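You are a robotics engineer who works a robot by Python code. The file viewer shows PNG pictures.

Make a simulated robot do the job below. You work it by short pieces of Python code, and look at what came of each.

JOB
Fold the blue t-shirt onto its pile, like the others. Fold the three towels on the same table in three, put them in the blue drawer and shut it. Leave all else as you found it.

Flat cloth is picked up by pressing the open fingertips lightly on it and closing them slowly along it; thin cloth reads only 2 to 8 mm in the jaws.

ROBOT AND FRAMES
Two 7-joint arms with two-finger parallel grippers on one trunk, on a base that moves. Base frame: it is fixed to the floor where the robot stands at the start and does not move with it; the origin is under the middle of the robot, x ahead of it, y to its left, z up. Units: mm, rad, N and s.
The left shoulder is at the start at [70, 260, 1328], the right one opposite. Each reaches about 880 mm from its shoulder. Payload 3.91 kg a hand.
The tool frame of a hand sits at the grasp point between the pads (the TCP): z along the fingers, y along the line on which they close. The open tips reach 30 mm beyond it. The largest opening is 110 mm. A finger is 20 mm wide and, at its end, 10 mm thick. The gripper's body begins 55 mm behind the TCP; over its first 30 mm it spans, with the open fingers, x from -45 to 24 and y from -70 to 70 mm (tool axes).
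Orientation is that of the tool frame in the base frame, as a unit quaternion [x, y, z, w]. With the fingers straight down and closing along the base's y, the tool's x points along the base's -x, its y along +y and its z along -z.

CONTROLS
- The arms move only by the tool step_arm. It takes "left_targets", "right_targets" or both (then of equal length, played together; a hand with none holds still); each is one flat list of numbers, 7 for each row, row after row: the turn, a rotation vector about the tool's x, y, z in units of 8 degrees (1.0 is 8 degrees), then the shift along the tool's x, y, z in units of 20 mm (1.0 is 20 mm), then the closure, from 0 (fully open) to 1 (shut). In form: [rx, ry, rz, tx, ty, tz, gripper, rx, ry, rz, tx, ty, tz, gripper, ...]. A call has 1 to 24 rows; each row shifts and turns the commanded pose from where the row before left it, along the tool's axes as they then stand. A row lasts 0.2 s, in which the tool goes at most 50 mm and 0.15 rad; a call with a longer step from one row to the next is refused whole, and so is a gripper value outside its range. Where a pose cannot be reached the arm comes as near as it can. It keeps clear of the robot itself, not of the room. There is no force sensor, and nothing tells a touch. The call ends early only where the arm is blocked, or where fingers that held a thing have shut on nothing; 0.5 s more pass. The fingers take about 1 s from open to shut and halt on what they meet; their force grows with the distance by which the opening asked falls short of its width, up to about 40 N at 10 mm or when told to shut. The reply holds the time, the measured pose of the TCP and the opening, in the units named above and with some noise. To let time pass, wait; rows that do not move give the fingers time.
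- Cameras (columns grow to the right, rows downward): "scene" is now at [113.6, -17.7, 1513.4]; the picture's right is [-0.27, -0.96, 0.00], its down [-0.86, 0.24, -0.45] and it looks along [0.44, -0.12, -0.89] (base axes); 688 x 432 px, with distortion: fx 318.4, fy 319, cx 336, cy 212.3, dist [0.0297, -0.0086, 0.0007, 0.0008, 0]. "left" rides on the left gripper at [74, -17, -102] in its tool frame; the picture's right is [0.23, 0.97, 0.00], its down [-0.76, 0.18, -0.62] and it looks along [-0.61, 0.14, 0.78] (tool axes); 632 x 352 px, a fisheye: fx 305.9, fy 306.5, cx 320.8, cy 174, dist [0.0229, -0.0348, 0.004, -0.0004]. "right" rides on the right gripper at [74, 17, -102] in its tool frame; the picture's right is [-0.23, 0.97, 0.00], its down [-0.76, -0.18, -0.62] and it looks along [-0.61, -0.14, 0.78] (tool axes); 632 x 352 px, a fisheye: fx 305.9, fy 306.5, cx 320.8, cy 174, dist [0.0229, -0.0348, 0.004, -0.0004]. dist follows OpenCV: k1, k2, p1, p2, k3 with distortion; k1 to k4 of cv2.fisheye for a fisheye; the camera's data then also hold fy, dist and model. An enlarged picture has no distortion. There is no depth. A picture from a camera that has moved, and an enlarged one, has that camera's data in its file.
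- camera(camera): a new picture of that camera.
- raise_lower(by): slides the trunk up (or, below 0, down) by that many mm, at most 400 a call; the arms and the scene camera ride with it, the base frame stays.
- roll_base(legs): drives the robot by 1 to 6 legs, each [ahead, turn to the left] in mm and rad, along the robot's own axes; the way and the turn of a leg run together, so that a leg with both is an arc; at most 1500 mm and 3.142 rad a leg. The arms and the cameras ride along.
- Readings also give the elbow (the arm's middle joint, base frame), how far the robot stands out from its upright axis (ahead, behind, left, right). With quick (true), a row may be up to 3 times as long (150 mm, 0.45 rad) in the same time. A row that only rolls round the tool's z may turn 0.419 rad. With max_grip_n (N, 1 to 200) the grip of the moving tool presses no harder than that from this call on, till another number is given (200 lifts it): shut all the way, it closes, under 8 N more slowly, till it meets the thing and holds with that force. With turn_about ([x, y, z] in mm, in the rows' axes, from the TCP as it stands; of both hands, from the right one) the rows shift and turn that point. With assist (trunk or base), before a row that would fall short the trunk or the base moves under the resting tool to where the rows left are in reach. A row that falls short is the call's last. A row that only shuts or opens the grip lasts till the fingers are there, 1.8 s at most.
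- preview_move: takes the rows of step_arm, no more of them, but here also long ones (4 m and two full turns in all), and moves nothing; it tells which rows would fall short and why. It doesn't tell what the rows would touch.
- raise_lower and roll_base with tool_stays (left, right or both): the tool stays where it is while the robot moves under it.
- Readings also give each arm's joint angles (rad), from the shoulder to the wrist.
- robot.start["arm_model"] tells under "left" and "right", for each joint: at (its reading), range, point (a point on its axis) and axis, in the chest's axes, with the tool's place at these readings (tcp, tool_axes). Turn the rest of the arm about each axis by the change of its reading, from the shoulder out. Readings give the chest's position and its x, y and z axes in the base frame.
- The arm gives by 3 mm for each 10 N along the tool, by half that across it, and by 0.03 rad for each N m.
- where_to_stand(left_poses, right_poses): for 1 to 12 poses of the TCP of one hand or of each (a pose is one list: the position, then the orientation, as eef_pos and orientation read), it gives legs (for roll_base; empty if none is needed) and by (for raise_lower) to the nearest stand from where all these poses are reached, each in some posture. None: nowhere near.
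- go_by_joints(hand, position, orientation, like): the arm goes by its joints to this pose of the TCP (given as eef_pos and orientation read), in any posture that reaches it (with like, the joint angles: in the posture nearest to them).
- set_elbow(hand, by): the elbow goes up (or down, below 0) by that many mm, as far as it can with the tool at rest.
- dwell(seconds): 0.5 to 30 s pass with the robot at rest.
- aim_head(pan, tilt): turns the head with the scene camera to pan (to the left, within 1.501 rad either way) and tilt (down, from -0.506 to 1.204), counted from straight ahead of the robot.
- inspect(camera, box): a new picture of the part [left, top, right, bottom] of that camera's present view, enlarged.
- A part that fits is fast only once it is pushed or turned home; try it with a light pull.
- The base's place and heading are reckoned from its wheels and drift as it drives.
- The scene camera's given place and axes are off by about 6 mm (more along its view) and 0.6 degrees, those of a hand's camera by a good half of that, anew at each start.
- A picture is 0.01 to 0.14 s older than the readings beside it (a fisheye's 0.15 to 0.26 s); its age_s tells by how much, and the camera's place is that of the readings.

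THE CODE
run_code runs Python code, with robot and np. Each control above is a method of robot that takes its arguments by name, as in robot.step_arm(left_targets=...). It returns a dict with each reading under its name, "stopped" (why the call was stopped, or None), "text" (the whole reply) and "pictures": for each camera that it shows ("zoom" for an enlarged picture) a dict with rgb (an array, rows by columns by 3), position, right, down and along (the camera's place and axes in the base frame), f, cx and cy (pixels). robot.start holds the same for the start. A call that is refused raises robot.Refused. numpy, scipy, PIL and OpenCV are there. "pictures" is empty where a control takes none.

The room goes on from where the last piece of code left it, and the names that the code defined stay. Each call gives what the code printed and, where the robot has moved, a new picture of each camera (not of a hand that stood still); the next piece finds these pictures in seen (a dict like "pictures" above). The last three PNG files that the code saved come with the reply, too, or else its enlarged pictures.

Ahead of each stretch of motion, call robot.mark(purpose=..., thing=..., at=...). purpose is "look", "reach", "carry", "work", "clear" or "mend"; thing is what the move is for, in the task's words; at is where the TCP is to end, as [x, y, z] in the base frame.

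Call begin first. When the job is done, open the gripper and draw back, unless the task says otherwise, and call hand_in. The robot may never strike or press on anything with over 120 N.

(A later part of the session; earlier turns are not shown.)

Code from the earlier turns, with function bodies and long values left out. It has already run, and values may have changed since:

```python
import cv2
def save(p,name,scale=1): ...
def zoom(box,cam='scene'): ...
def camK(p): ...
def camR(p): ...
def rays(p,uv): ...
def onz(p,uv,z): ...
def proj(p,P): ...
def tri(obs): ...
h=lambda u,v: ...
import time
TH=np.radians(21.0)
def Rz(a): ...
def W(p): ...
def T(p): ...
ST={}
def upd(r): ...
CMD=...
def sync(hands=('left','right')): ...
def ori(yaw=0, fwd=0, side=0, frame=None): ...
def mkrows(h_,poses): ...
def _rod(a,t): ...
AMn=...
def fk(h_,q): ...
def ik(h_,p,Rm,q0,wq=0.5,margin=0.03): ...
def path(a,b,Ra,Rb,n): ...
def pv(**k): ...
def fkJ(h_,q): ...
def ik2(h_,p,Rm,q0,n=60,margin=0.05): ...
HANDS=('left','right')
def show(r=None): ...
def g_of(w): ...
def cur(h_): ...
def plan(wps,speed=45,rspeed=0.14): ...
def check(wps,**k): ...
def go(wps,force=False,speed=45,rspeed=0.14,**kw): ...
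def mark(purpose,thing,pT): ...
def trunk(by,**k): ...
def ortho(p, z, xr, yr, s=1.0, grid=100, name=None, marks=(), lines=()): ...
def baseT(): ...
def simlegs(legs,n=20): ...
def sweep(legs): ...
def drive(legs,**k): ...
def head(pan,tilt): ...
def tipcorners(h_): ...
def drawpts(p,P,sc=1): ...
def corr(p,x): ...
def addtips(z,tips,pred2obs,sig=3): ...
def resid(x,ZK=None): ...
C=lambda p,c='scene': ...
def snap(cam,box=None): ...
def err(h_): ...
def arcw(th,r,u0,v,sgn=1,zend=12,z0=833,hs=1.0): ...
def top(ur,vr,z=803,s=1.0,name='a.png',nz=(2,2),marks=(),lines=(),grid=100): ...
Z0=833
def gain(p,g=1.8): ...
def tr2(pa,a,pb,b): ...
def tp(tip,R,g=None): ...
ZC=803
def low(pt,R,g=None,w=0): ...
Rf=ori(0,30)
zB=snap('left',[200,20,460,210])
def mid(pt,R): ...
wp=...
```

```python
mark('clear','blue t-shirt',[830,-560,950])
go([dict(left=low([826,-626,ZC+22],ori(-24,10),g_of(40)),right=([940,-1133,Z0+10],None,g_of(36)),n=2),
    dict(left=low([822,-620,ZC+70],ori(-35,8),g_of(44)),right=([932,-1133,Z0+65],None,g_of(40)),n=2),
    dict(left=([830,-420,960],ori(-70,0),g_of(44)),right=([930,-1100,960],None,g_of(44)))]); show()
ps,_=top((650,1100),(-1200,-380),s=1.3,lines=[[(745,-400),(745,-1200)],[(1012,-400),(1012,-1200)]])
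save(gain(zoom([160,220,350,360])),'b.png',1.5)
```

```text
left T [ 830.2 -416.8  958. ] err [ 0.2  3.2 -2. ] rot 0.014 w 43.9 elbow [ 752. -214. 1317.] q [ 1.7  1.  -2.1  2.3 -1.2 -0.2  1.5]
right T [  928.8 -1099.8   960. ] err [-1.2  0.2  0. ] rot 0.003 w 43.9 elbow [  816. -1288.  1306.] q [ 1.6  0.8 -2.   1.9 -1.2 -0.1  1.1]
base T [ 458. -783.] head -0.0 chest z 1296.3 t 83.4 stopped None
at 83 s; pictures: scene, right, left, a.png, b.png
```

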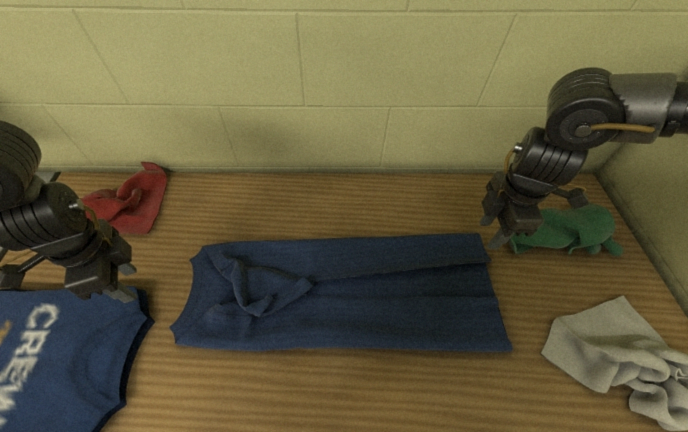

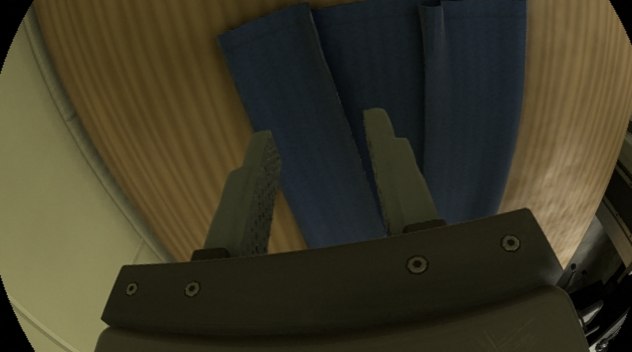

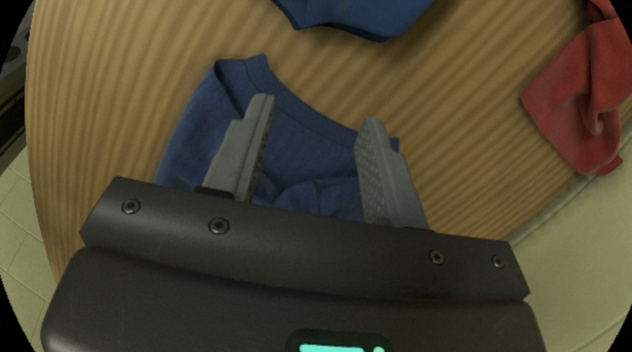

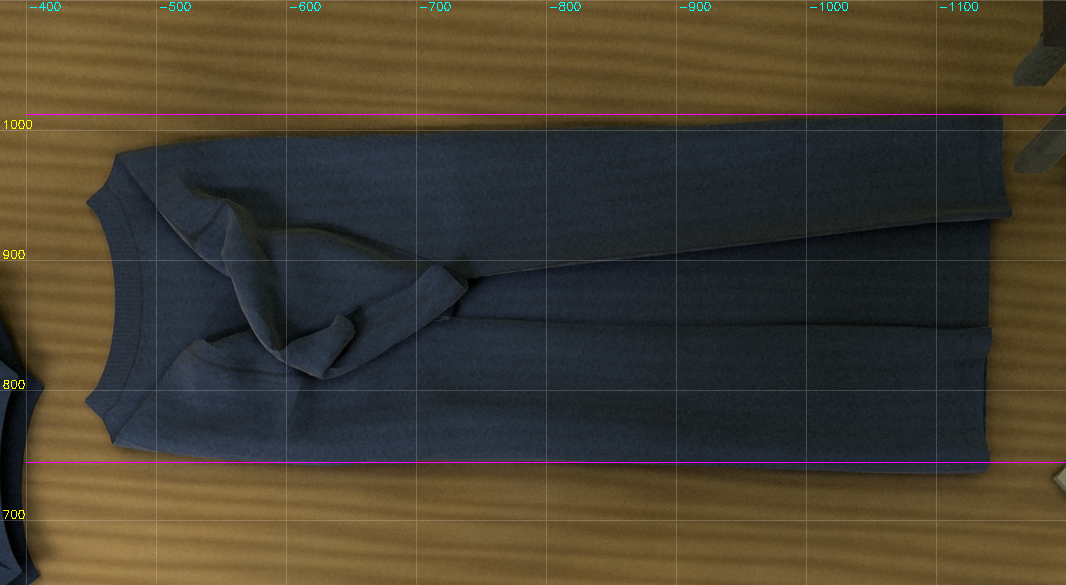

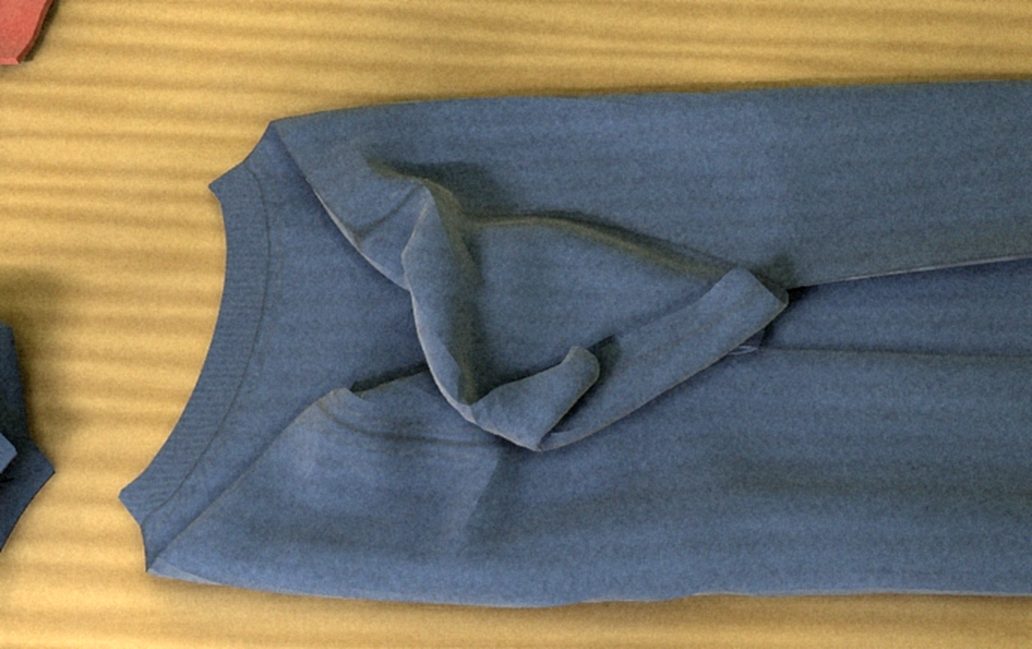

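```python
def tochest(pT,R,st):
    u,v,hd,cz=st; Rb=Rz(np.radians(hd))
    return Rb.inv().apply(np.array(pT,float)-[u,v,cz]),(Rb.inv()*Rz(-TH)*R).as_matrix()
def segd(a,b,c,d,n=8):
    A=a+np.linspace(0,1,n)[:,None]*(b-a);B=c+np.linspace(0,1,n)[:,None]*(d-c)
    return np.linalg.norm(A[:,None]-B[None],axis=2).min()
def caps(h_,q):
    p,R,pts=fk(h_,q)
    return [(pts[2],pts[3],60),(pts[3],pts[4],48),(pts[4],pts[5],48),(pts[5],p-70*R[:,2],45),(p-102*R[:,2],p-110*R[:,2]+85*R[:,0],22)]
def chestgap(cs):
    g=1e9
    for a,b,r in cs:
        A=a+np.linspace(0,1,8)[:,None]*(b-a)
        d=np.maximum(np.abs(A-[0,0,-10])-[125,170,130],0); g=min(g,np.linalg.norm(d,axis=1).min()-r)
    return g
def simpath(poses,st,q0=None,verbose=True):
    q={h_:np.array(ST[h_+'_joint angles']) if q0 is None else q0[h_] for h_ in HANDS}; worst=0;mg=1e9;mc=1e9
    for w in poses:
        s=w.get('st',st); es={}
        for h_ in HANDS:
            if h_ in w:
                p,Rm=tochest(w[h_][0],w[h_][1],s); q[h_],e=ik2(h_,p,Rm,q[h_]); es[h_]=round(e); worst=max(worst,e)
        cl,cr=caps('left',q['left']),caps('right',q['right'])
        gap=min(segd(a,b,c,d)-r1-r2 for a,b,r1 in cl for c,d,r2 in cr); cg=min(chestgap(cl),chestgap(cr)); mg=min(mg,gap); mc=min(mc,cg)
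        if verbose: print(es,'arms %.0f chest %.0f'%(gap,cg),q['left'].round(1),q['right'].round(1))
    return worst,mg,mc,q
qL=np.array([1.4,.3,-2,1.5,-1.1,0,0.3]);qR=np.array([1.4,.7,-2,1.7,-1.1,0,-.3])
for cz in (1296,1220):
 for h0,h1 in ((-30,5),(-38,0),(-35,10)):
  print(cz,h0,h1)
  s0=(458,-783,h0,cz); s1=(458,-783,h1,cz)
  P=[dict(left=low([992,-1125,803],ori(180,22,5)),right=low([755,-1120,803],ori(180,0,5)),st=s0),
     dict(left=low([992,-960,965],ori(180,22,0)),right=low([755,-960,965],ori(180,10,0)),st=s0),
     dict(left=low([992,-805,1115],ori(180,22,0)),right=low([755,-805,1115],ori(180,20,0)),st=s0),
     dict(left=low([992,-805,1115],ori(180,22,0)),right=low([755,-805,1115],ori(180,20,0)),st=s1),
     dict(left=low([992,-650,975],ori(180,15,0)),right=low([755,-650,975],ori(180,10,0)),st=s1),
     dict(left=low([985,-505,835],ori(180,10,0)),right=low([760,-505,835],ori(180,0,0)),st=s1)]
  simpath(P,s0,dict(left=qL,right=qR))
```

```text
1296 -30 5
{'left': 0, 'right': 0} arms 32 chest 1 [ 1.  -0.4 -0.9  0.4 -0.5 -1.3 -1.3] [ 1.4  0.4 -2.   1.8 -1.  -0.2 -0.7]
{'left': 42, 'right': 0} arms 33 chest 34 [ 0.5  0.  -0.5  1.8 -0.1 -2.  -2. ] [ 1.7 -0.1 -1.8  2.2 -1.3 -0.2  0.2]
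{'left': 149, 'right': 26} arms 78 chest -20 [ 0.3 -0.4  0.4  2.4 -0.6 -2.  -2.7] [ 2.  -0.4 -1.4  2.2 -1.4  0.   0.5]
{'left': 76, 'right': 21} arms 48 chest -23 [ 0.8 -0.4 -0.6  1.6  0.  -2.  -2.5] [ 2.8 -0.4 -2.1  2.5 -0.4  0.1  1.1]
{'left': 41, 'right': 23} arms -6 chest 12 [ 0.5 -0.1 -0.5  1.8  0.2 -2.  -2.9] [ 1.7 -0.4 -1.7  1.9 -1.4 -0.1  0.8]
{'left': 0, 'right': 89} arms -16 chest 1 [ 0.4 -0.1  0.1  1.6 -0.4 -1.8 -2.9] [ 1.  -0.4 -1.5  1.3 -1.4 -0.6  0. ]
1296 -38 0
{'left': 0, 'right': 0} arms 32 chest 9 [ 1.2 -0.4 -2.1  0.3 -1.2 -0.2 -0.1] [ 1.4  0.2 -2.   1.6 -1.  -0.2 -0.8]
{'left': 0, 'right': 0} arms 38 chest 31 [ 1.7  0.3 -2.   1.9 -1.4 -0.3  0.7] [ 1.7 -0.2 -1.8  2.1 -1.3 -0.2 -0. ]
{'left': 0, 'right': 50} arms 61 chest 7 [ 2.2  0.6 -2.1  2.4 -1.4  0.   0.8] [ 2.  -0.4 -1.4  2.1 -1.4 -0.   0.3]
{'left': 0, 'right': 6} arms 56 chest -24 [ 2.1 -0.1 -1.9  1.7 -1.2  0.1  0.2] [ 2.8 -0.4 -2.1  2.5 -0.5  0.   1. ]
{'left': 0, 'right': 40} arms 48 chest 12 [ 1.8  0.3 -2.1  1.9 -1.1 -0.2 -0. ] [ 1.6 -0.4 -1.7  1.9 -1.4 -0.1  0.7]
{'left': 0, 'right': 111} arms 92 chest -2 [ 1.6  0.6 -2.2  1.7 -0.8 -0.2 -0.5] [ 0.9 -0.4 -1.5  1.3 -1.4 -0.7 -0.1]
1296 -35 10
{'left': 0, 'right': 0} arms 32 chest 6 [ 1.1 -0.4 -1.3  0.2 -1.  -0.8 -0.7] [ 1.4  0.3 -2.   1.7 -1.  -0.2 -0.8]
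{'left': 0, 'right': 0} arms 39 chest 35 [ 1.7  0.2 -2.   1.8 -1.4 -0.3  0.6] [ 1.7 -0.1 -1.8  2.1 -1.3 -0.2  0.1]
{'left': 0, 'right': 41} arms 57 chest 6 [ 2.2  0.6 -2.   2.4 -1.4  0.   0.7] [ 2.  -0.4 -1.4  2.1 -1.4  0.   0.4]
{'left': 0, 'right': 38} arms 40 chest -22 [ 2.  -0.3 -1.9  1.5 -1.2  0.1  0. ] [ 2.9 -0.4 -2.2  2.5 -0.3  0.2  1.1]
{'left': 0, 'right': 7} arms 58 chest 12 [ 1.8  0.1 -2.   1.7 -1.1 -0.1 -0.2] [ 1.7 -0.4 -1.8  2.  -1.4 -0.1  0.9]
{'left': 0, 'right': 67} arms 59 chest 3 [ 1.6  0.3 -2.2  1.5 -0.8 -0.1 -0.5] [ 1.1 -0.4 -1.6  1.3 -1.4 -0.5  0.1]
1220 -30 5
{'left': 0, 'right': 0} arms 32 chest 6 [ 1.1 -0.4 -0.9  0.4 -1.1 -1.3 -0.8] [ 1.5  0.4 -2.   2.  -1.1 -0.2 -0.6]
{'left': 87, 'right': 0} arms 43 chest 28 [ 0.5 -0.  -0.4  1.9 -0.2 -2.  -2. ] [ 1.9 -0.  -1.7  2.3 -1.3 -0.   0.2]
{'left': 195, 'right': 0} arms 83 chest -19 [ 0.4 -0.4  0.4  2.4 -0.8 -2.  -2.4] [ 2.3 -0.4 -1.3  2.1 -1.4  0.2  0.4]
{'left': 112, 'right': 6} arms 76 chest 0 [ 1.  -0.4 -0.7  1.5  0.3 -2.  -2.7] [ 2.9 -0.1 -2.   2.5 -0.5  0.3  1. ]
{'left': 88, 'right': 15} arms 28 chest 9 [ 0.5 -0.2 -0.3  1.9 -0.1 -2.  -2.8] [ 1.9 -0.4 -1.6  2.  -1.4  0.1  0.8]
{'left': 25, 'right': 95} arms -32 chest 9 [ 0.4 -0.1  0.1  1.8 -0.4 -2.  -3. ] [ 1.3 -0.4 -1.6  1.5 -1.4 -0.3  0.3]
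1220 -38 0
{'left': 0, 'right': 0} arms 32 chest 22 [ 1.5 -0.3 -2.2  0.8 -1.3 -0.   0.2] [ 1.5  0.2 -2.   1.8 -1.1 -0.1 -0.7]
{'left': 0, 'right': 0} arms 39 chest 31 [ 1.9  0.3 -2.   2.  -1.4 -0.1  0.7] [ 1.8 -0.1 -1.7  2.1 -1.3 -0.   0. ]
{'left': 0, 'right': 8} arms 56 chest -25 [ 2.4  0.7 -2.   2.4 -1.4  0.2  0.7] [ 2.7 -0.4 -1.6  2.  -0.7  0.3  0.4]
{'left': 0, 'right': 0} arms 54 chest 17 [ 2.2 -0.1 -1.9  1.6 -1.2  0.3  0.1] [ 2.7 -0.1 -1.7  2.4 -0.8  0.3  1. ]
{'left': 0, 'right': 33} arms 50 chest 10 [ 2.   0.3 -2.1  1.9 -1.1  0.   0. ] [ 1.8 -0.4 -1.6  1.9 -1.4  0.1  0.7]
{'left': 0, 'right': 118} arms 84 chest 7 [ 1.8  0.6 -2.3  1.8 -0.9 -0.2 -0.4] [ 1.2 -0.4 -1.5  1.5 -1.4 -0.4  0.2]
1220 -35 10
{'left': 0, 'right': 0} arms 32 chest 12 [ 1.4 -0.4 -2.1  0.6 -1.3 -0.   0.1] [ 1.5  0.3 -2.   1.9 -1.1 -0.1 -0.6]
{'left': 0, 'right': 0} arms 39 chest 35 [ 1.9  0.2 -2.   1.9 -1.4 -0.1  0.7] [ 1.8 -0.1 -1.7  2.2 -1.3 -0.   0.1]
{'left': 0, 'right': 1} arms 57 chest -23 [ 2.4  0.6 -2.   2.3 -1.4  0.2  0.6] [ 2.6 -0.4 -1.6  2.  -0.8  0.3  0.4]
{'left': 0, 'right': 20} arms 42 chest 8 [ 2.2 -0.3 -1.9  1.4 -1.2  0.3 -0. ] [ 2.9 -0.1 -2.   2.5 -0.5  0.4  1.1]
{'left': 0, 'right': 0} arms 65 chest 6 [ 2.   0.1 -2.   1.7 -1.1  0.1 -0.1] [ 2.  -0.4 -1.7  2.  -1.3  0.1  1. ]
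{'left': 0, 'right': 71} arms 54 chest 10 [ 1.7  0.3 -2.2  1.6 -0.9 -0.  -0.4] [ 1.3 -0.4 -1.6  1.4 -1.4 -0.3  0.4]
at 83 s; pictures: none, as the robot has not moved
```

```python
def ik3(h_,p,Rm,q0,qp=None,n=80):
    """IK with a pull in the null space toward an elbow-out posture"""
    m=AMn[h_]; lo=m['rng'][:,0]+.06; hi=m['rng'][:,1]-.06; q=np.clip(np.array(q0,float),lo,hi)
    qp=np.array([1.6,.6,-1.95,1.5,-1.1,0,0]) if qp is None else qp; wt=np.array([.3,.3,1,0,.6,.2,0])
    for i in range(n):
        a,b,J,_=fkJ(h_,q); e=np.r_[p-a,300*cv2.Rodrigues(Rm@b.T)[0].ravel()]
        if i>12 and np.linalg.norm(e)<0.7: break
        free=np.ones(7,bool); z=0.25*wt*(qp-q)*(i<25)
        for _ in range(3):
            Jf=J*free; Ji=Jf.T@np.linalg.inv(Jf@Jf.T+150*np.eye(6)); dq=Ji@e+(z*free-Ji@(Jf@z))
            bad=((q<=lo+1e-6)&(dq<0))|((q>=hi-1e-6)&(dq>0))
            if not bad.any():break
            free&=~bad
        dq*=min(1,0.3/max(1e-9,np.abs(dq).max())); q=np.clip(q+dq,lo,hi)
    return q,np.linalg.norm(e)
QN=np.array([1.6,.4,-2,1.6,-1.1,0,0.])
def feas(w,st):
    q={};E=0
    for h_ in HANDS:
        p,Rm=tochest(w[h_][0],w[h_][1],st); q[h_],e=ik3(h_,p,Rm,QN); E=max(E,e)
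    cl,cr=caps('left',q['left']),caps('right',q['right'])
    gap=min(segd(a,b,c,d,6)-r1-r2 for a,b,r1 in cl for c,d,r2 in cr); cg=min(chestgap(cl),chestgap(cr))
    return E,gap,cg,q
def hgt(v,H=230): return min(H,335-abs(v+805))
vs=np.arange(-1125,-480,62)
t0=time.time()
print(' '*24,' '.join('%5d'%v for v in vs))
for st in [(458,-783,-40,1260),(458,-783,-30,1260),(400,-783,-35,1260),(340,-685,-40,1260),(340,-685,-20,1260),(340,-685,-10,1260),(340,-685,0,1260),(340,-685,10,1260),(380,-600,-10,1260),(380,-600,0,1260),(300,-620,0,1260)]:
    s=''
    for v in vs:
        best=None
        for fl,fr in ((25,0),(35,0),(10,0),(25,15)):
            E,gap,cg,_=feas(dict(left=low([990,v,803+max(hgt(v),0)],ori(180,fl,0)),right=low([757,v,803+max(hgt(v),0)],ori(180,fr,0))),st)
            sc=min(gap,cg+10) if E<2 else -999
            best=sc if best is None else max(best,sc)
            if best>25:break
        s+=' %5d'%best if best>-900 else '     .'
    print('%-24s'%str(st)+s)
print(time.time()-t0)
```

```text
-1125 -1063 -1001  -939  -877  -815  -753  -691  -629  -567  -505
(458, -783, -40, 1260)      50    57    43    27     .     .     .     .     .     .     .
(458, -783, -30, 1260)      19    46    59    42    25     .     .     .     .     .     .
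(400, -783, -35, 1260)      29    59    46    31    20     .     .     .     .     .     .
(340, -685, -40, 1260)       .   -15    44    33    30     .     .     .     .     .     .
(340, -685, -20, 1260)       .     .     .    23    32    47    31    19     .     .     .
(340, -685, -10, 1260)       .     .     .     .   -15    33    46    34    22     .     .
(340, -685, 0, 1260)         .     .     .     .     .     .    28    33    38    23     .
(340, -685, 10, 1260)        .     .     .     .     .     .     .    22    33    33    22
(380, -600, -10, 1260)       .     .     .     .     .     .    31    45    41    25     .
(380, -600, 0, 1260)         .     .     .     .     .     .     .    25    37    42    26
(300, -620, 0, 1260)         .     .     .     .     .     .     .    23    33    33    22
9.606222152709961
at 83 s; pictures: none, as the robot has not moved
```

```python
def row(st,vs,H=230,ul=990,ur=757):
    s=''
    for v in vs:
        best=None
        for fl,fr in ((25,0),(35,0),(10,0),(25,15),(25,-12)):
            E,gap,cg,_=feas(dict(left=low([ul,v,803+max(hgt(v,H),0)],ori(180,fl,0)),right=low([ur,v,803+max(hgt(v,H),0)],ori(180,fr,0))),st)
            sc=min(gap,cg+10) if E<2 else -999
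            best=sc if best is None else max(best,sc)
            if best>25:break
        s+=' %5d'%best if best>-900 else '     .'
    print('%-24s'%str(st)+s)
print(' '*24,' '.join('%5d'%v for v in vs))
for b in ((390,-783),(400,-740),(350,-783)):
    for hd in (-36,-24,-12,0,12,20,28): row((*b,hd,1260),vs)
```

```text
-1125 -1063 -1001  -939  -877  -815  -753  -691  -629  -567  -505
(390, -783, -36, 1260)      32    56    43    28    17     .     .     .     .     .     .
(390, -783, -24, 1260)       .    26    48    49    33    17     .     .     .     .     .
(390, -783, -12, 1260)       .     .   -15    32    50    37    21     .     .     .     .
(390, -783, 0, 1260)         .     .     .     .    24    36    41    26     .     .     .
(390, -783, 12, 1260)        .     .     .     .     .   -15    32    37    33    -1     .
(390, -783, 20, 1260)        .     .     .     .     .     .   -15    30    32    23     .
(390, -783, 28, 1260)        .     .     .     .     .     .     .   -15    23    15    -4
(400, -740, -36, 1260)      19    45    53    39    27     .     .     .     .     .     .
(400, -740, -24, 1260)       .    17    32    53    45    29     .     .     .     .     .
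(400, -740, -12, 1260)       .     .     .    23    38    48    32    19     .     .     .
(400, -740, 0, 1260)         .     .     .     .     .    30    43    36    21     .     .
(400, -740, 12, 1260)        .     .     .     .     .     .    18    28    41    27     .
(400, -740, 20, 1260)        .     .     .     .     .     .     .    20    33    27     6
(400, -740, 28, 1260)        .     .     .     .     .     .     .     .    23    21    10
(350, -783, -36, 1260)     -15    49    37    30     .     .     .     .     .     .     .
(350, -783, -24, 1260)       .    22    42    47    31    17     .     .     .     .     .
(350, -783, -12, 1260)       .     .   -15    33    46    37    21     .     .     .     .
(350, -783, 0, 1260)         .     .     .     .    21    27    44    28     .     .     .
(350, -783, 12, 1260)        .     .     .     .     .     .    27    33    26     4     .
(350, -783, 20, 1260)        .     .     .     .     .     .     .    23    25    15     .
(350, -783, 28, 1260)        .     .     .     .     .     .     .     .   -27   -23   -40
at 83 s; pictures: none, as the robot has not moved
```

```python
mark('reach','blue t-shirt (hem corners)',[757,-1125,835])
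def settle_sync():
    upd(robot.dwell(seconds=0.5)); sync()
drive([(0,np.radians(-33))]); show()
RLh=ori(180,18,5); RRh=ori(180,0,5)
wp=[dict(left=low([990,-1125,850],RLh,g_of(46)),right=low([757,-1122,850],RRh,g_of(46)))]
print(check(wp))
print(check(wp+[dict(left=low([990,-1125,803],RLh),right=low([757,-1122,803],RRh)),dict(left=low([990,-1110,900],ori(180,18)),right=low([757,-1110,900],ori(180))),dict(left=low([990,-920,1090],ori(180,20)),right=low([757,-920,1090],ori(180,5)))]))
```

```text
left T [ 967.8 -680.1  957.8] err [0. 0. 0.] rot 0.000 w 43.9 elbow [1014. -467. 1316.] q [ 1.7  1.  -2.1  2.3 -1.2 -0.2  1.5]
right T [  678.  -1306.6   960.2] err [0. 0. 0.] rot 0.000 w 43.9 elbow [  479. -1401.  1306.] q [ 1.6  0.8 -2.   1.9 -1.2 -0.1  1.1]
base T [ 460. -781.] head -33.6 chest z 1296.5 t 85.8 stopped None
(16, 'every row is in reach')
(27, 'left hand would fall short: row 14, 15, 16, 17 (row 14: joint 2 at its end (1 is at the shoulder); short by 14.0 mm and 0.035 rad; another posture of the arm reaches the last pose')
at 86 s; pictures: scene, right, left
```

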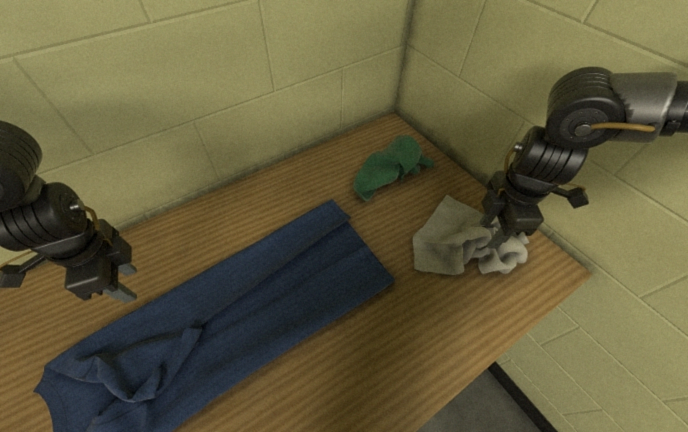

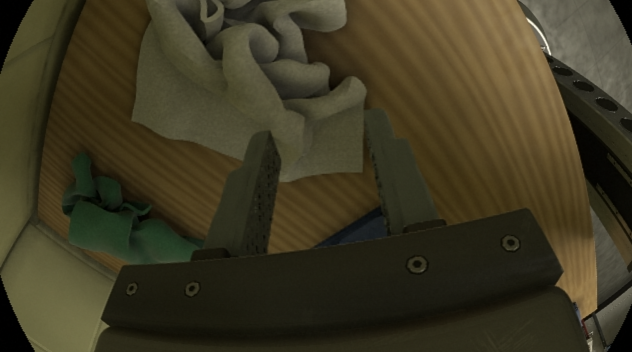

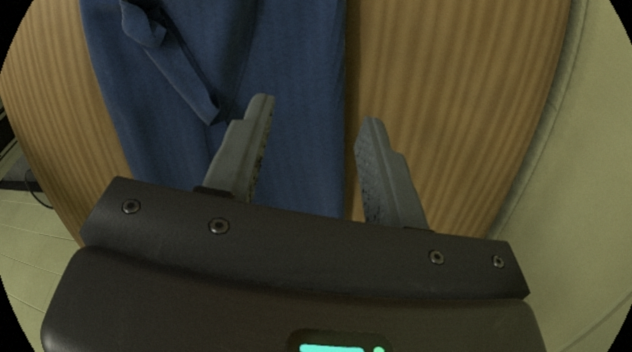

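```python
ps,_=top((650,1150),(-1550,-950),s=1.8,grid=50)
def hempath(fl,sl=5,ul=990):
    RLh=ori(180,fl,sl)
    return [dict(left=low([ul,-1125,850],RLh,g_of(46)),right=low([757,-1122,850],RRh,g_of(46))),dict(left=low([ul,-1125,803],RLh),right=low([757,-1122,803],RRh)),dict(left=low([ul,-1110,900],ori(180,fl)),right=low([757,-1110,900],ori(180))),dict(left=low([ul,-920,1090],ori(180,20)),right=low([757,-920,1090],ori(180,5)))]
for fl in (10,18,25,32):
    for sl in (5,0): print(fl,sl,check(hempath(fl,sl)))
```

```text
10 5 (27, 'left hand would fall short: row 14, 15, 16, 17 (row 14: joint 2, 3 at its end (1 is at the shoulder); short by 16.0 mm and 0.052 rad; another posture of the arm reaches the last pose')
10 0 (27, 'left hand would fall short: row 16 (row 16: joint 2, 3 at its end (1 is at the shoulder); short by 9.0 mm and 0.0 rad; another posture of the arm reaches the last pose')
18 5 (27, 'left hand would fall short: row 14, 15, 16, 17 (row 14: joint 2 at its end (1 is at the shoulder); short by 14.0 mm and 0.035 rad; another posture of the arm reaches the last pose')
18 0 (27, 'left hand would fall short: row 16 (row 16: joint 2 at its end (1 is at the shoulder); short by 3.0 mm and 0.0 rad; another posture of the arm reaches the last pose')
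25 5 (27, "left hand would fall short: row 15, 21, 22, 23, 24 (row 15: the arm would meet the robot's body; short by 19.0 mm and 0.0 rad; another posture of the arm reaches the last pose")
25 0 (27, 'every row is in reach')
32 5 (27, "left hand would fall short: row 15, 21, 22, 23, 24 (row 15: the arm would meet the robot's body; short by 22.0 mm and 0.0 rad; another posture of the arm reaches the last pose")
32 0 (27, 'every row is in reach')
at 86 s; pictures: scene, a.png
```

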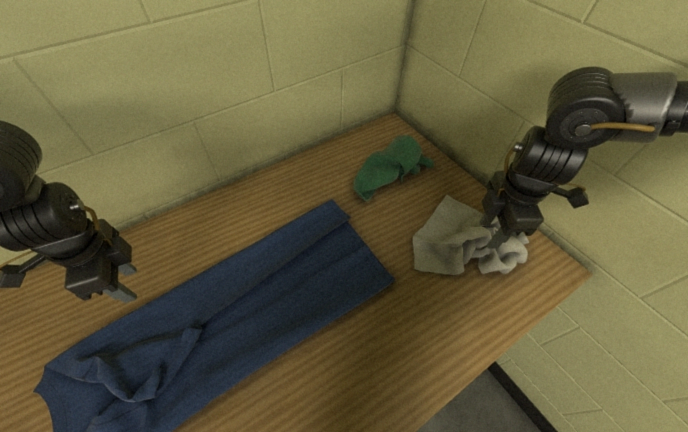

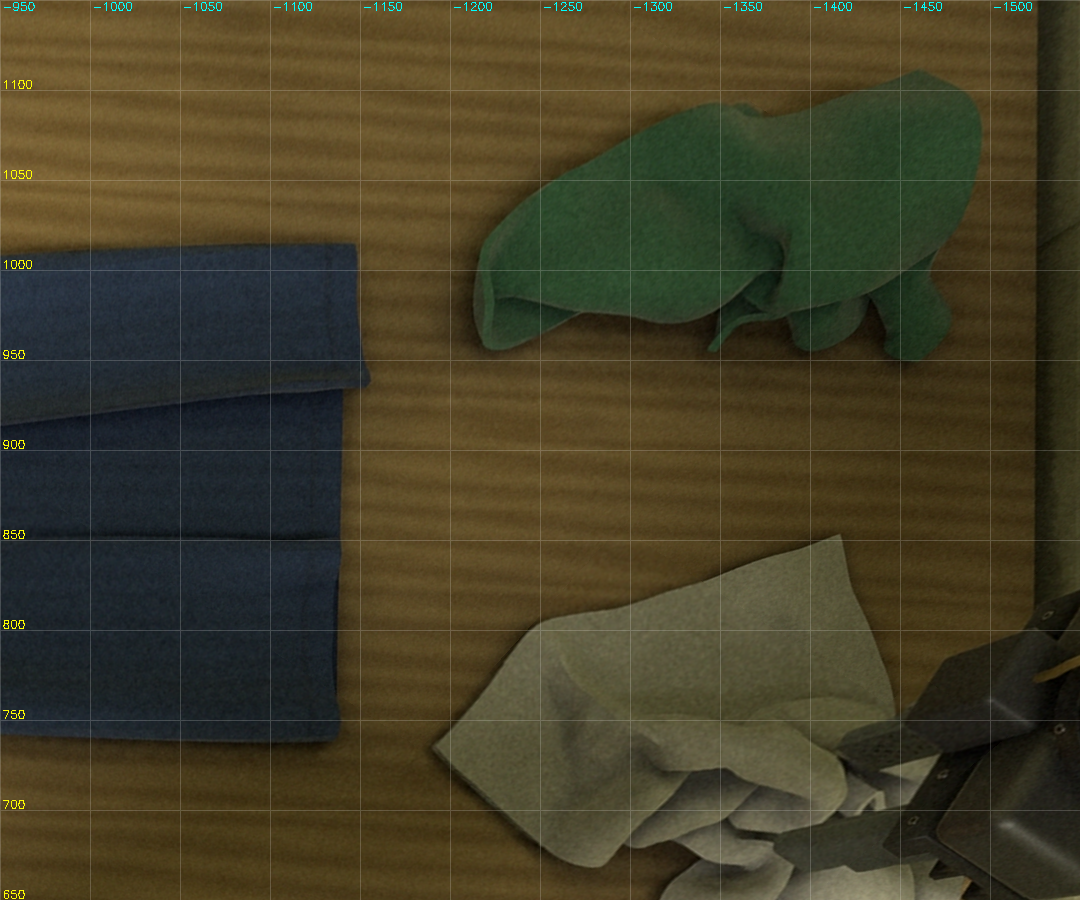

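```python
RLh=ori(180,22,5)
go([dict(left=low([985,-1128,900],RLh,g_of(48)),right=low([760,-1120,900],RRh,g_of(48)))]); show()
trunk(-70); show()
wp=[dict(left=low([985,-1128,803],RLh),right=low([760,-1120,803],RRh),v=10),dict(left=low([985,-1100,900],ori(180,20)),right=low([760,-1095,900],ori(180))),dict(left=low([985,-920,1090],ori(180,22)),right=low([760,-920,1090],ori(180,8)))]
print(check(wp))
zl=snap('left',[190,10,450,210]); zr=snap('right',[190,10,450,210])
_=ortho(zl,805,(930,1040),(-1190,-1070),s=5,grid=10,name='a.png');_=ortho(zr,805,(710,820),(-1190,-1070),s=5,grid=10,name='b.png')
print(T(tipcorners('left')),T(tipcorners('right')))
```

```text
left T [  984.  -1130.1   931.9] err [0.9 0.6 0.5] rot 0.004 w 46.9 elbow [ 836. -928. 1227.] q [ 1.4 -0.4 -1.6  0.3 -1.4 -0.5 -0.2]
right T [  760.1 -1121.9   930.1] err [0.1 0.7 0.2] rot 0.008 w 46.9 elbow [  632. -1315.  1293.] q [ 1.6  0.3 -2.   1.9 -1.1 -0.1 -0.6]
base T [ 460. -781.] head -33.6 chest z 1296.5 t 90.7 stopped None
left T [  983.6 -1129.9   862.7] err [0. 0. 0.] rot 0.000 w 46.9 elbow [ 836. -929. 1156.] q [ 1.4 -0.4 -1.6  0.3 -1.4 -0.5 -0.3]
right T [  760.  -1122.1   860.7] err [0. 0. 0.] rot 0.000 w 46.9 elbow [  633. -1314.  1226.] q [ 1.6  0.3 -2.   1.9 -1.1 -0.1 -0.6]
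base T [ 460. -781.] head -33.6 chest z 1226.3 t 92.2 stopped None
(12, 'every row is in reach')
[[  985.2 -1103.9   833.2]
 [ 1003.7 -1104.2   840.7]
 [ 1003.5 -1094.2   841.6]
 [  985.  -1093.9   834. ]
 [  986.1 -1150.6   829.3]
 [ 1004.6 -1150.9   836.8]
 [ 1004.8 -1160.9   836. ]
 [  986.3 -1160.6   828.5]] [[  749.8 -1096.    833. ]
 [  769.8 -1096.    832.9]
 [  769.9 -1086.1   833.8]
 [  749.9 -1086.    833.9]
 [  749.7 -1142.7   828.8]
 [  769.7 -1142.7   828.6]
 [  769.7 -1152.7   827.7]
 [  749.7 -1152.7   827.9]]
at 92 s; pictures: scene, right, left, a.png, b.png
```

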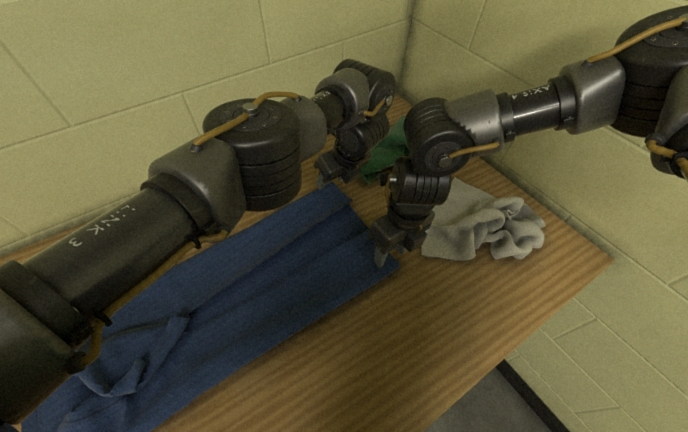

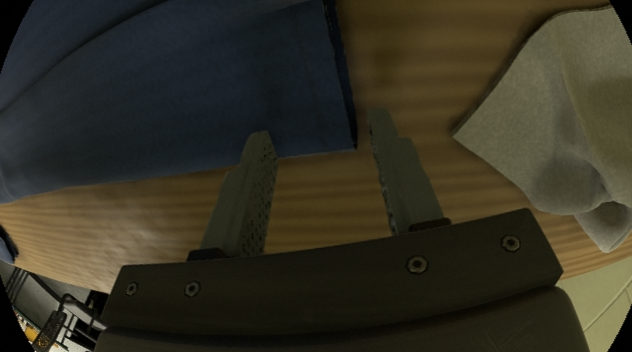

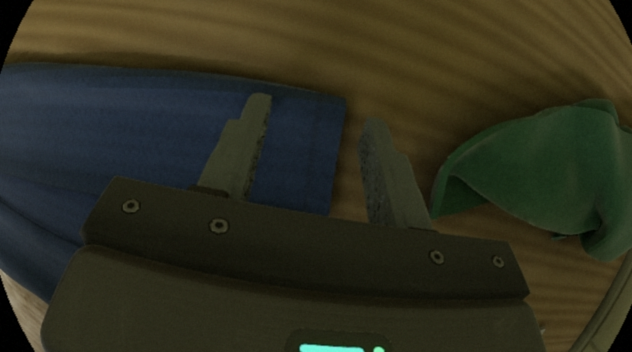

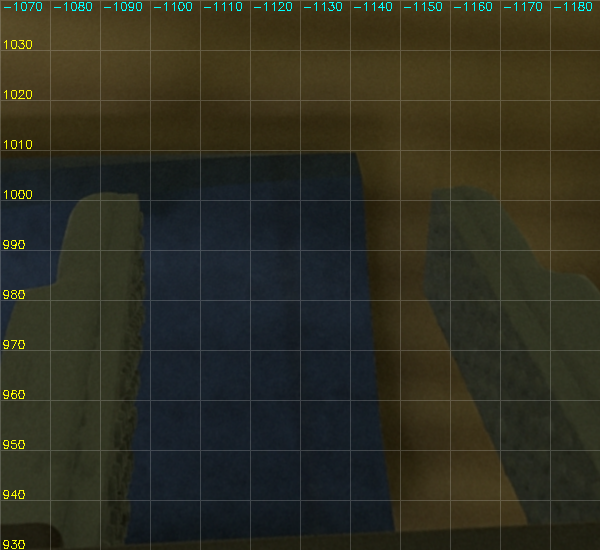

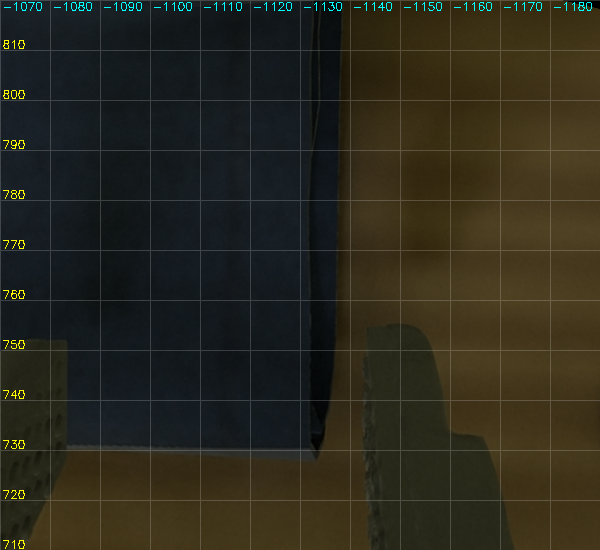

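```python
mark('work','blue t-shirt (pinch the hem)',[760,-1100,834])
go([dict(left=low([985,-1128,802.3],RLh),right=low([757,-1120,802.3],RRh),v=10)],force=True); show()
go([dict(left=low([985,-1113,803],RLh,g_of(15)),right=low([757,-1105,803],RRh,g_of(15)),n=6),dict(left=low([985,-1108,803.5],RLh,1),right=low([757,-1100,803.5],RRh,1)),dict(left=(None,),right=(None,),n=2)],force=True); show()
save(gain(snap('left',[200,20,460,210]),2.3),'a.png');save(gain(snap('right',[190,20,450,210]),2.5),'b.png')
```

```text
left T [  982.5 -1130.6   833.9] err [-0.6  0.1  0.2] rot 0.006 w 46.6 elbow [ 832. -925. 1135.] q [ 1.3 -0.4 -1.3  0.2 -1.3 -0.8 -0.5]
right T [  757.  -1122.9   832.7] err [-0.  -0.2  0.5] rot 0.005 w 46.9 elbow [  632. -1314.  1205.] q [ 1.6  0.3 -2.   1.9 -1.  -0.1 -0.6]
base T [ 460. -781.] head -33.6 chest z 1225.6 t 93.2 stopped None
left T [  982.5 -1111.    835.3] err [-0.5 -0.3  0.4] rot 0.004 w 6.5 elbow [ 867. -897. 1119.] q [ 1.2 -0.3 -1.3  0.5 -1.4 -0.9 -0.3]
right T [  757.1 -1103.1   833.8] err [ 0.1 -0.5  0.4] rot 0.009 w 6.5 elbow [  644. -1301.  1203.] q [ 1.5  0.3 -2.   1.9 -1.1 -0.1 -0.6]
base T [ 460. -781.] head -33.6 chest z 1227.3 t 95.4 stopped None
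at 95 s; pictures: scene, right, left, a.png, b.png
```

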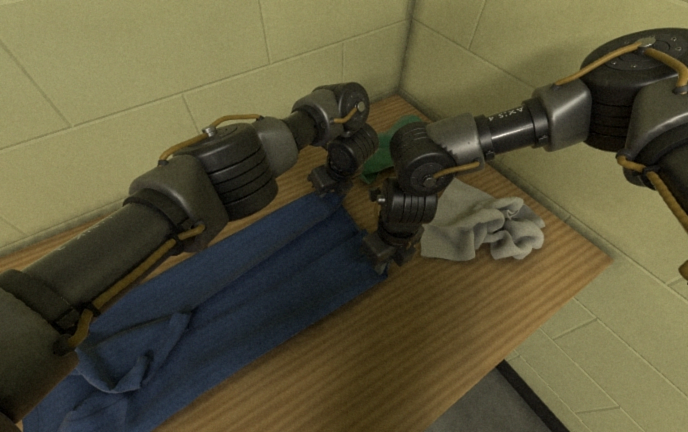

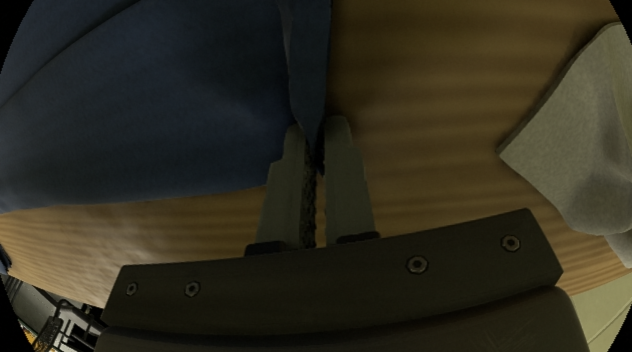

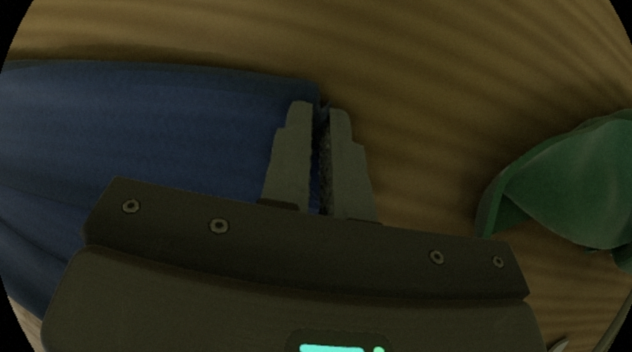

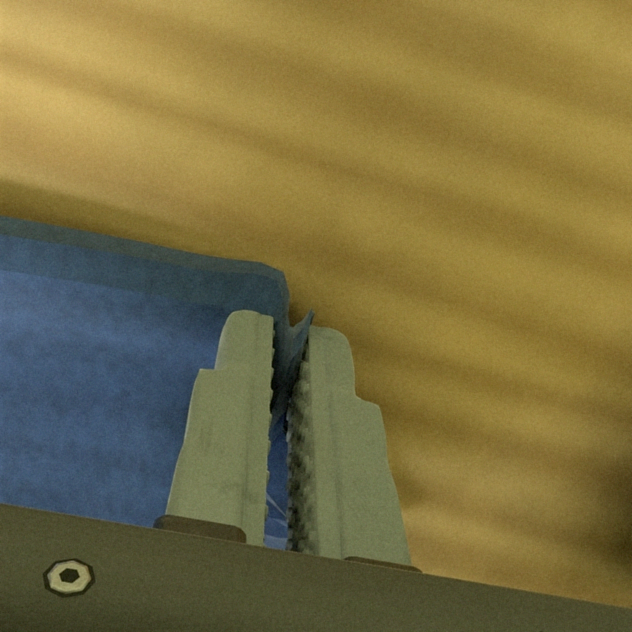

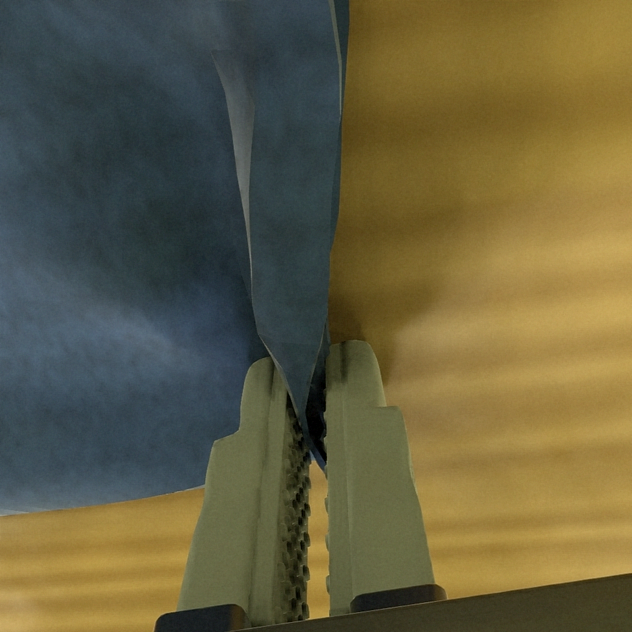

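```python
mark('work','blue t-shirt (fold hem to shoulders)',[760,-555,860])
wp=[dict(left=low([985,-1104,830],ori(180,22,2)),right=low([757,-1098,830],ori(180,0,2)),n=2),
    dict(left=low([986,-1085,975],ori(180,22)),right=low([756,-1080,975],ori(180,5)),v=35),
    dict(left=low([986,-915,1060],ori(180,22)),right=low([756,-912,1060],ori(180,10)),v=35)]
print(check(wp)); go(wp); show()
```

```text
(13, 'every row is in reach')
left T [ 985.2 -914.5 1091.2] err [ 1.2  0.5 -0.4] rot 0.005 w 6.5 elbow [ 953. -711. 1439.] q [ 2.2  0.2 -2.1  2.  -1.3  0.1  0.7]
right T [ 759.7 -911.  1089.7] err [-0.9  1.  -1.6] rot 0.003 w 6.5 elbow [  687. -1138.  1417.] q [ 2.1 -0.1 -1.6  2.2 -1.2  0.2  0.2]
base T [ 460. -781.] head -33.6 chest z 1226.0 t 99.4 stopped None
at 100 s; pictures: scene, right, left
```

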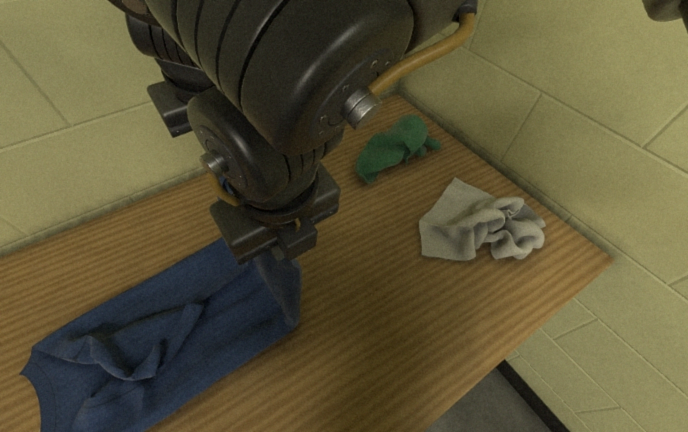

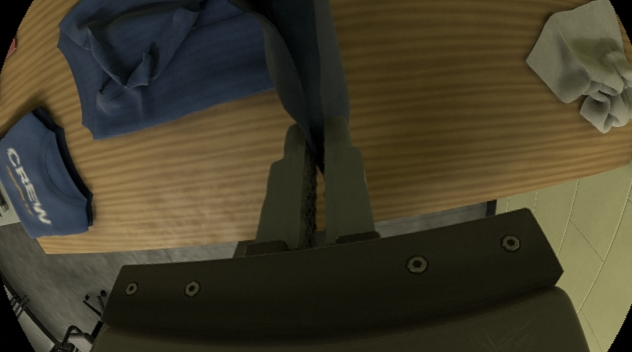

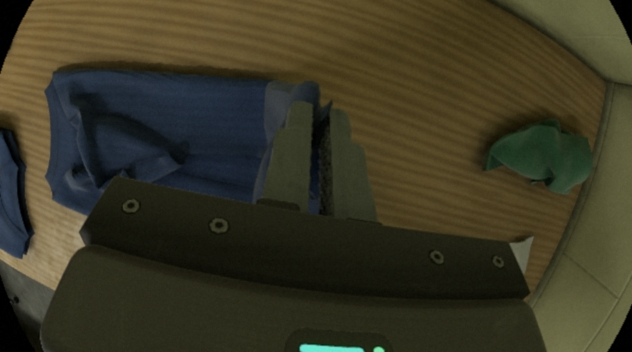

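```python
_=ortho(C(seen['scene']),803,(650,1100),(-1000,-380),s=1.3,name='a.png')
_=ortho(C(seen['left'],'left'),803,(650,1100),(-1000,-380),s=1.3,name='b.png')
legs=[(-125,np.radians(22))]; sweep(legs)
p,a=simlegs(legs)[-1]
for st in [(*simlegs(legs)[i][0],np.degrees(simlegs(legs)[i][1]),1226) for i in (5,10,19)]:
    E,gap,cg,q=feas(dict(left=cur('left'),right=cur('right')),st); print(np.round(st),E,gap,cg,q)
```

```text
left_elbow u 776.0 946.0 v -698.0 -483.0
right_elbow u 688.0 696.0 v -1130.0 -979.0
left_eef_pos u 882.0 982.0 v -901.0 -660.0
right_eef_pos u 672.0 757.0 v -902.0 -741.0
end [ 344.9 -733.6] -11.605071492878087
[ 427. -762.  -27. 1226.] 0.04634536645947524 32.68728807207411 34.55802897423929 {'left': array([ 2.1,  0.1, -2. ,  1.7, -1.4,  0.1,  0.4]), 'right': array([ 2.2, -0. , -1.7,  2.2, -1.1,  0.2,  0.2])}
[ 399. -750.  -22. 1226.] 0.04042643587958917 32.683122809558526 41.97905396304451 {'left': array([ 2. ,  0. , -2. ,  1.5, -1.3,  0.1,  0.2]), 'right': array([ 2.2,  0.1, -1.8,  2.2, -1.1,  0.2,  0.2])}
[ 345. -734.  -12. 1226.] 2.300995456747069 31.41144264681641 9.949629514165977 {'left': array([ 1.9, -0.3, -1.9,  0.7, -1.4,  0.1, -0.3]), 'right': array([ 2.1,  0.3, -1.8,  2.1, -1.2,  0.2,  0.1])}
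at 100 s; pictures: a.png, b.png
```

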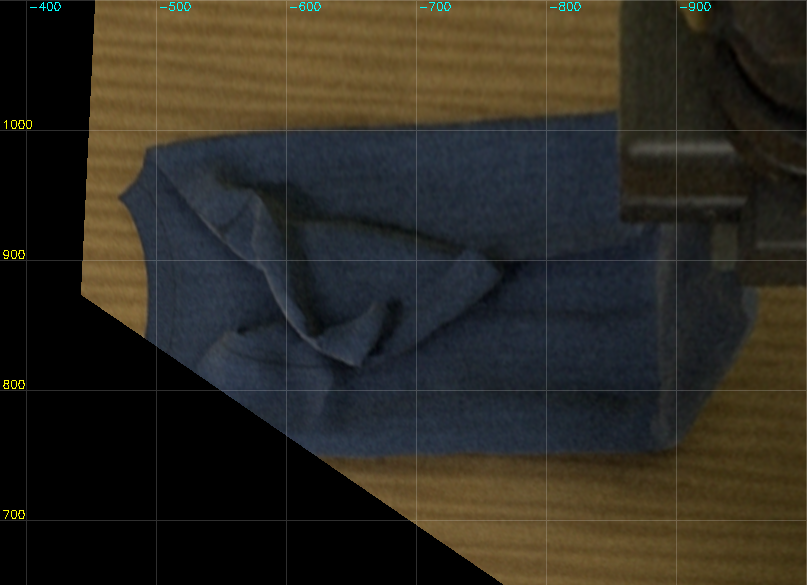

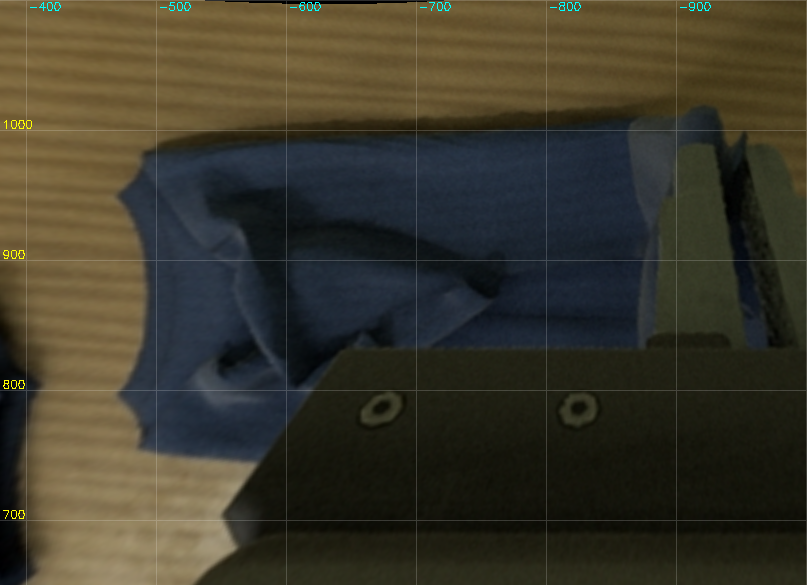

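```python
def hgt(v,H=257): return max(25,min(H,300-abs(v+826)))
vs2=np.array([-915,-870,-820,-780,-740,-700,-650,-600,-565,-535])
print(' '*24,' '.join('%5d'%v for v in vs2))
for legs in ([(-150,.24),(90,.55)],[(-170,.2),(120,.55)],[(-130,.33),(70,.5)],[(-170,.2),(120,.45)]):
    tr=simlegs(legs)
    for i in (19,29,39): row((round(tr[i][0][0]),round(tr[i][0][1]),round(np.degrees(tr[i][1])),1226),vs2,257,984,762)
    print()
```

```text
-915  -870  -820  -780  -740  -700  -650  -600  -565  -535
(326, -714, -20, 1226)      23    39    37    27    20     .     .     .     .     .
(370, -723, -4, 1226)        .   -24    23    34    48    38    26     .     .     .
(415, -720, 12, 1226)        .     .     .     .     8    24    39    38    30    23

(310, -702, -22, 1226)      23    25    34    24    19     .     .     .     .     .
(368, -717, -6, 1226)        .    18    23    37    46    36    24     .     .     .
(427, -715, 9, 1226)         .     .     .     .    19    32    43    33    25     1

(342, -728, -15, 1226)      23    32    45    35    26     .     .     .     .     .
(376, -733, 0, 1226)         .     .    23    26    41    42    30     .     .     .
(411, -729, 14, 1226)        .     .     .     .     8    23    35    40    32    25

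(310, -702, -22, 1226)      23    25    34    24    19     .     .     .     .     .
(367, -718, -9, 1226)        .    23    33    46    40    30     .     .     .     .
(427, -721, 4, 1226)         .     .   -25    19    34    46    35    23     0     .
at 100 s; pictures: none, as the robot has not moved
```

```python
keep={h_:dict(CMD[h_]) for h_ in HANDS}
r=drive([(-130,0.33)],tool_stays='both'); show()
print([T(CMD[h_]['p']-keep[h_]['p']) for h_ in HANDS])
wp=[dict(left=low([985,-830,1052],ori(180,22)),right=low([759,-830,1052],ori(180,6)),v=35),dict(left=low([984,-750,1010],ori(180,22)),right=low([761,-750,1010],ori(180,4)),v=35)]
print(check(wp))
```

```text
left T [ 985.5 -913.1 1090.5] err [0. 0. 0.] rot 0.000 w 6.5 elbow [ 751. -710. 1359.] q [ 2.  -0.3 -2.2  0.9 -1.1  0.5 -0.1]
right T [ 760.5 -909.7 1089.8] err [0. 0. 0.] rot 0.000 w 6.5 elbow [  653. -1134.  1399.] q [ 2.1  0.2 -1.8  2.1 -1.3  0.2  0. ]
base T [ 341. -727.] head -14.2 chest z 1226.6 t 103.8 stopped None
[array([ 1.5,  1.9, -1.1]), array([-0.1,  2.3, -1.5])]
(6, 'every row is in reach')
at 105 s; pictures: scene
```

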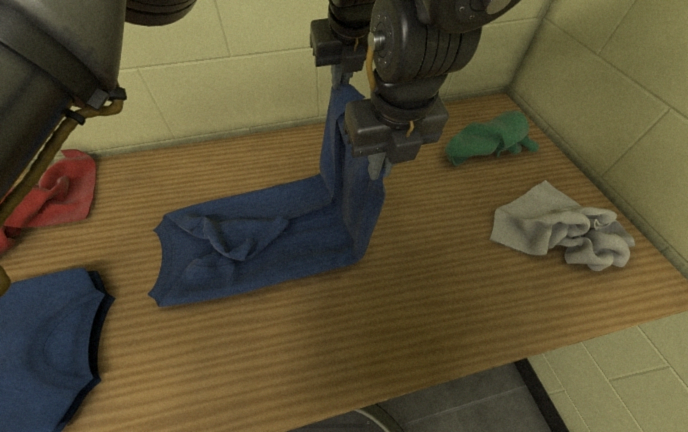

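```python
wp=[dict(left=low([985,-830,1052],ori(180,22)),right=low([759,-830,1052],ori(180,6)),v=35),dict(left=low([984,-738,1000],ori(180,22)),right=low([761,-738,1000],ori(180,4)),v=35)]
go(wp)
r=drive([(70,0.49)],tool_stays='both'); show()
wp=[dict(left=low([980,-640,915],ori(180,20)),right=low([764,-640,915],ori(180,0)),v=35),dict(left=low([976,-560,845],ori(180,18)),right=low([766,-560,845],ori(180,-3)),v=30)]
print(check(wp)); print(check(wp+[dict(left=low([974,-532,826],ori(180,18)),right=low([768,-532,826],ori(180,-3)))]))
```

```text
left T [ 982.4 -744.3 1030.8] err [0. 0. 0.] rot 0.000 w 6.5 elbow [ 765. -550. 1346.] q [ 2.  -0.4 -2.   1.2 -1.1  0.2 -0.1]
right T [ 768.3 -741.4 1030.5] err [0. 0. 0.] rot 0.000 w 6.5 elbow [ 882. -919. 1377.] q [ 2.   0.2 -1.8  2.4 -1.2  0.1  0.9]
base T [ 404. -727.] head 13.8 chest z 1226.7 t 112.5 stopped None
(8, 'every row is in reach')
(9, 'every row is in reach')
at 113 s; pictures: scene, right, left
```

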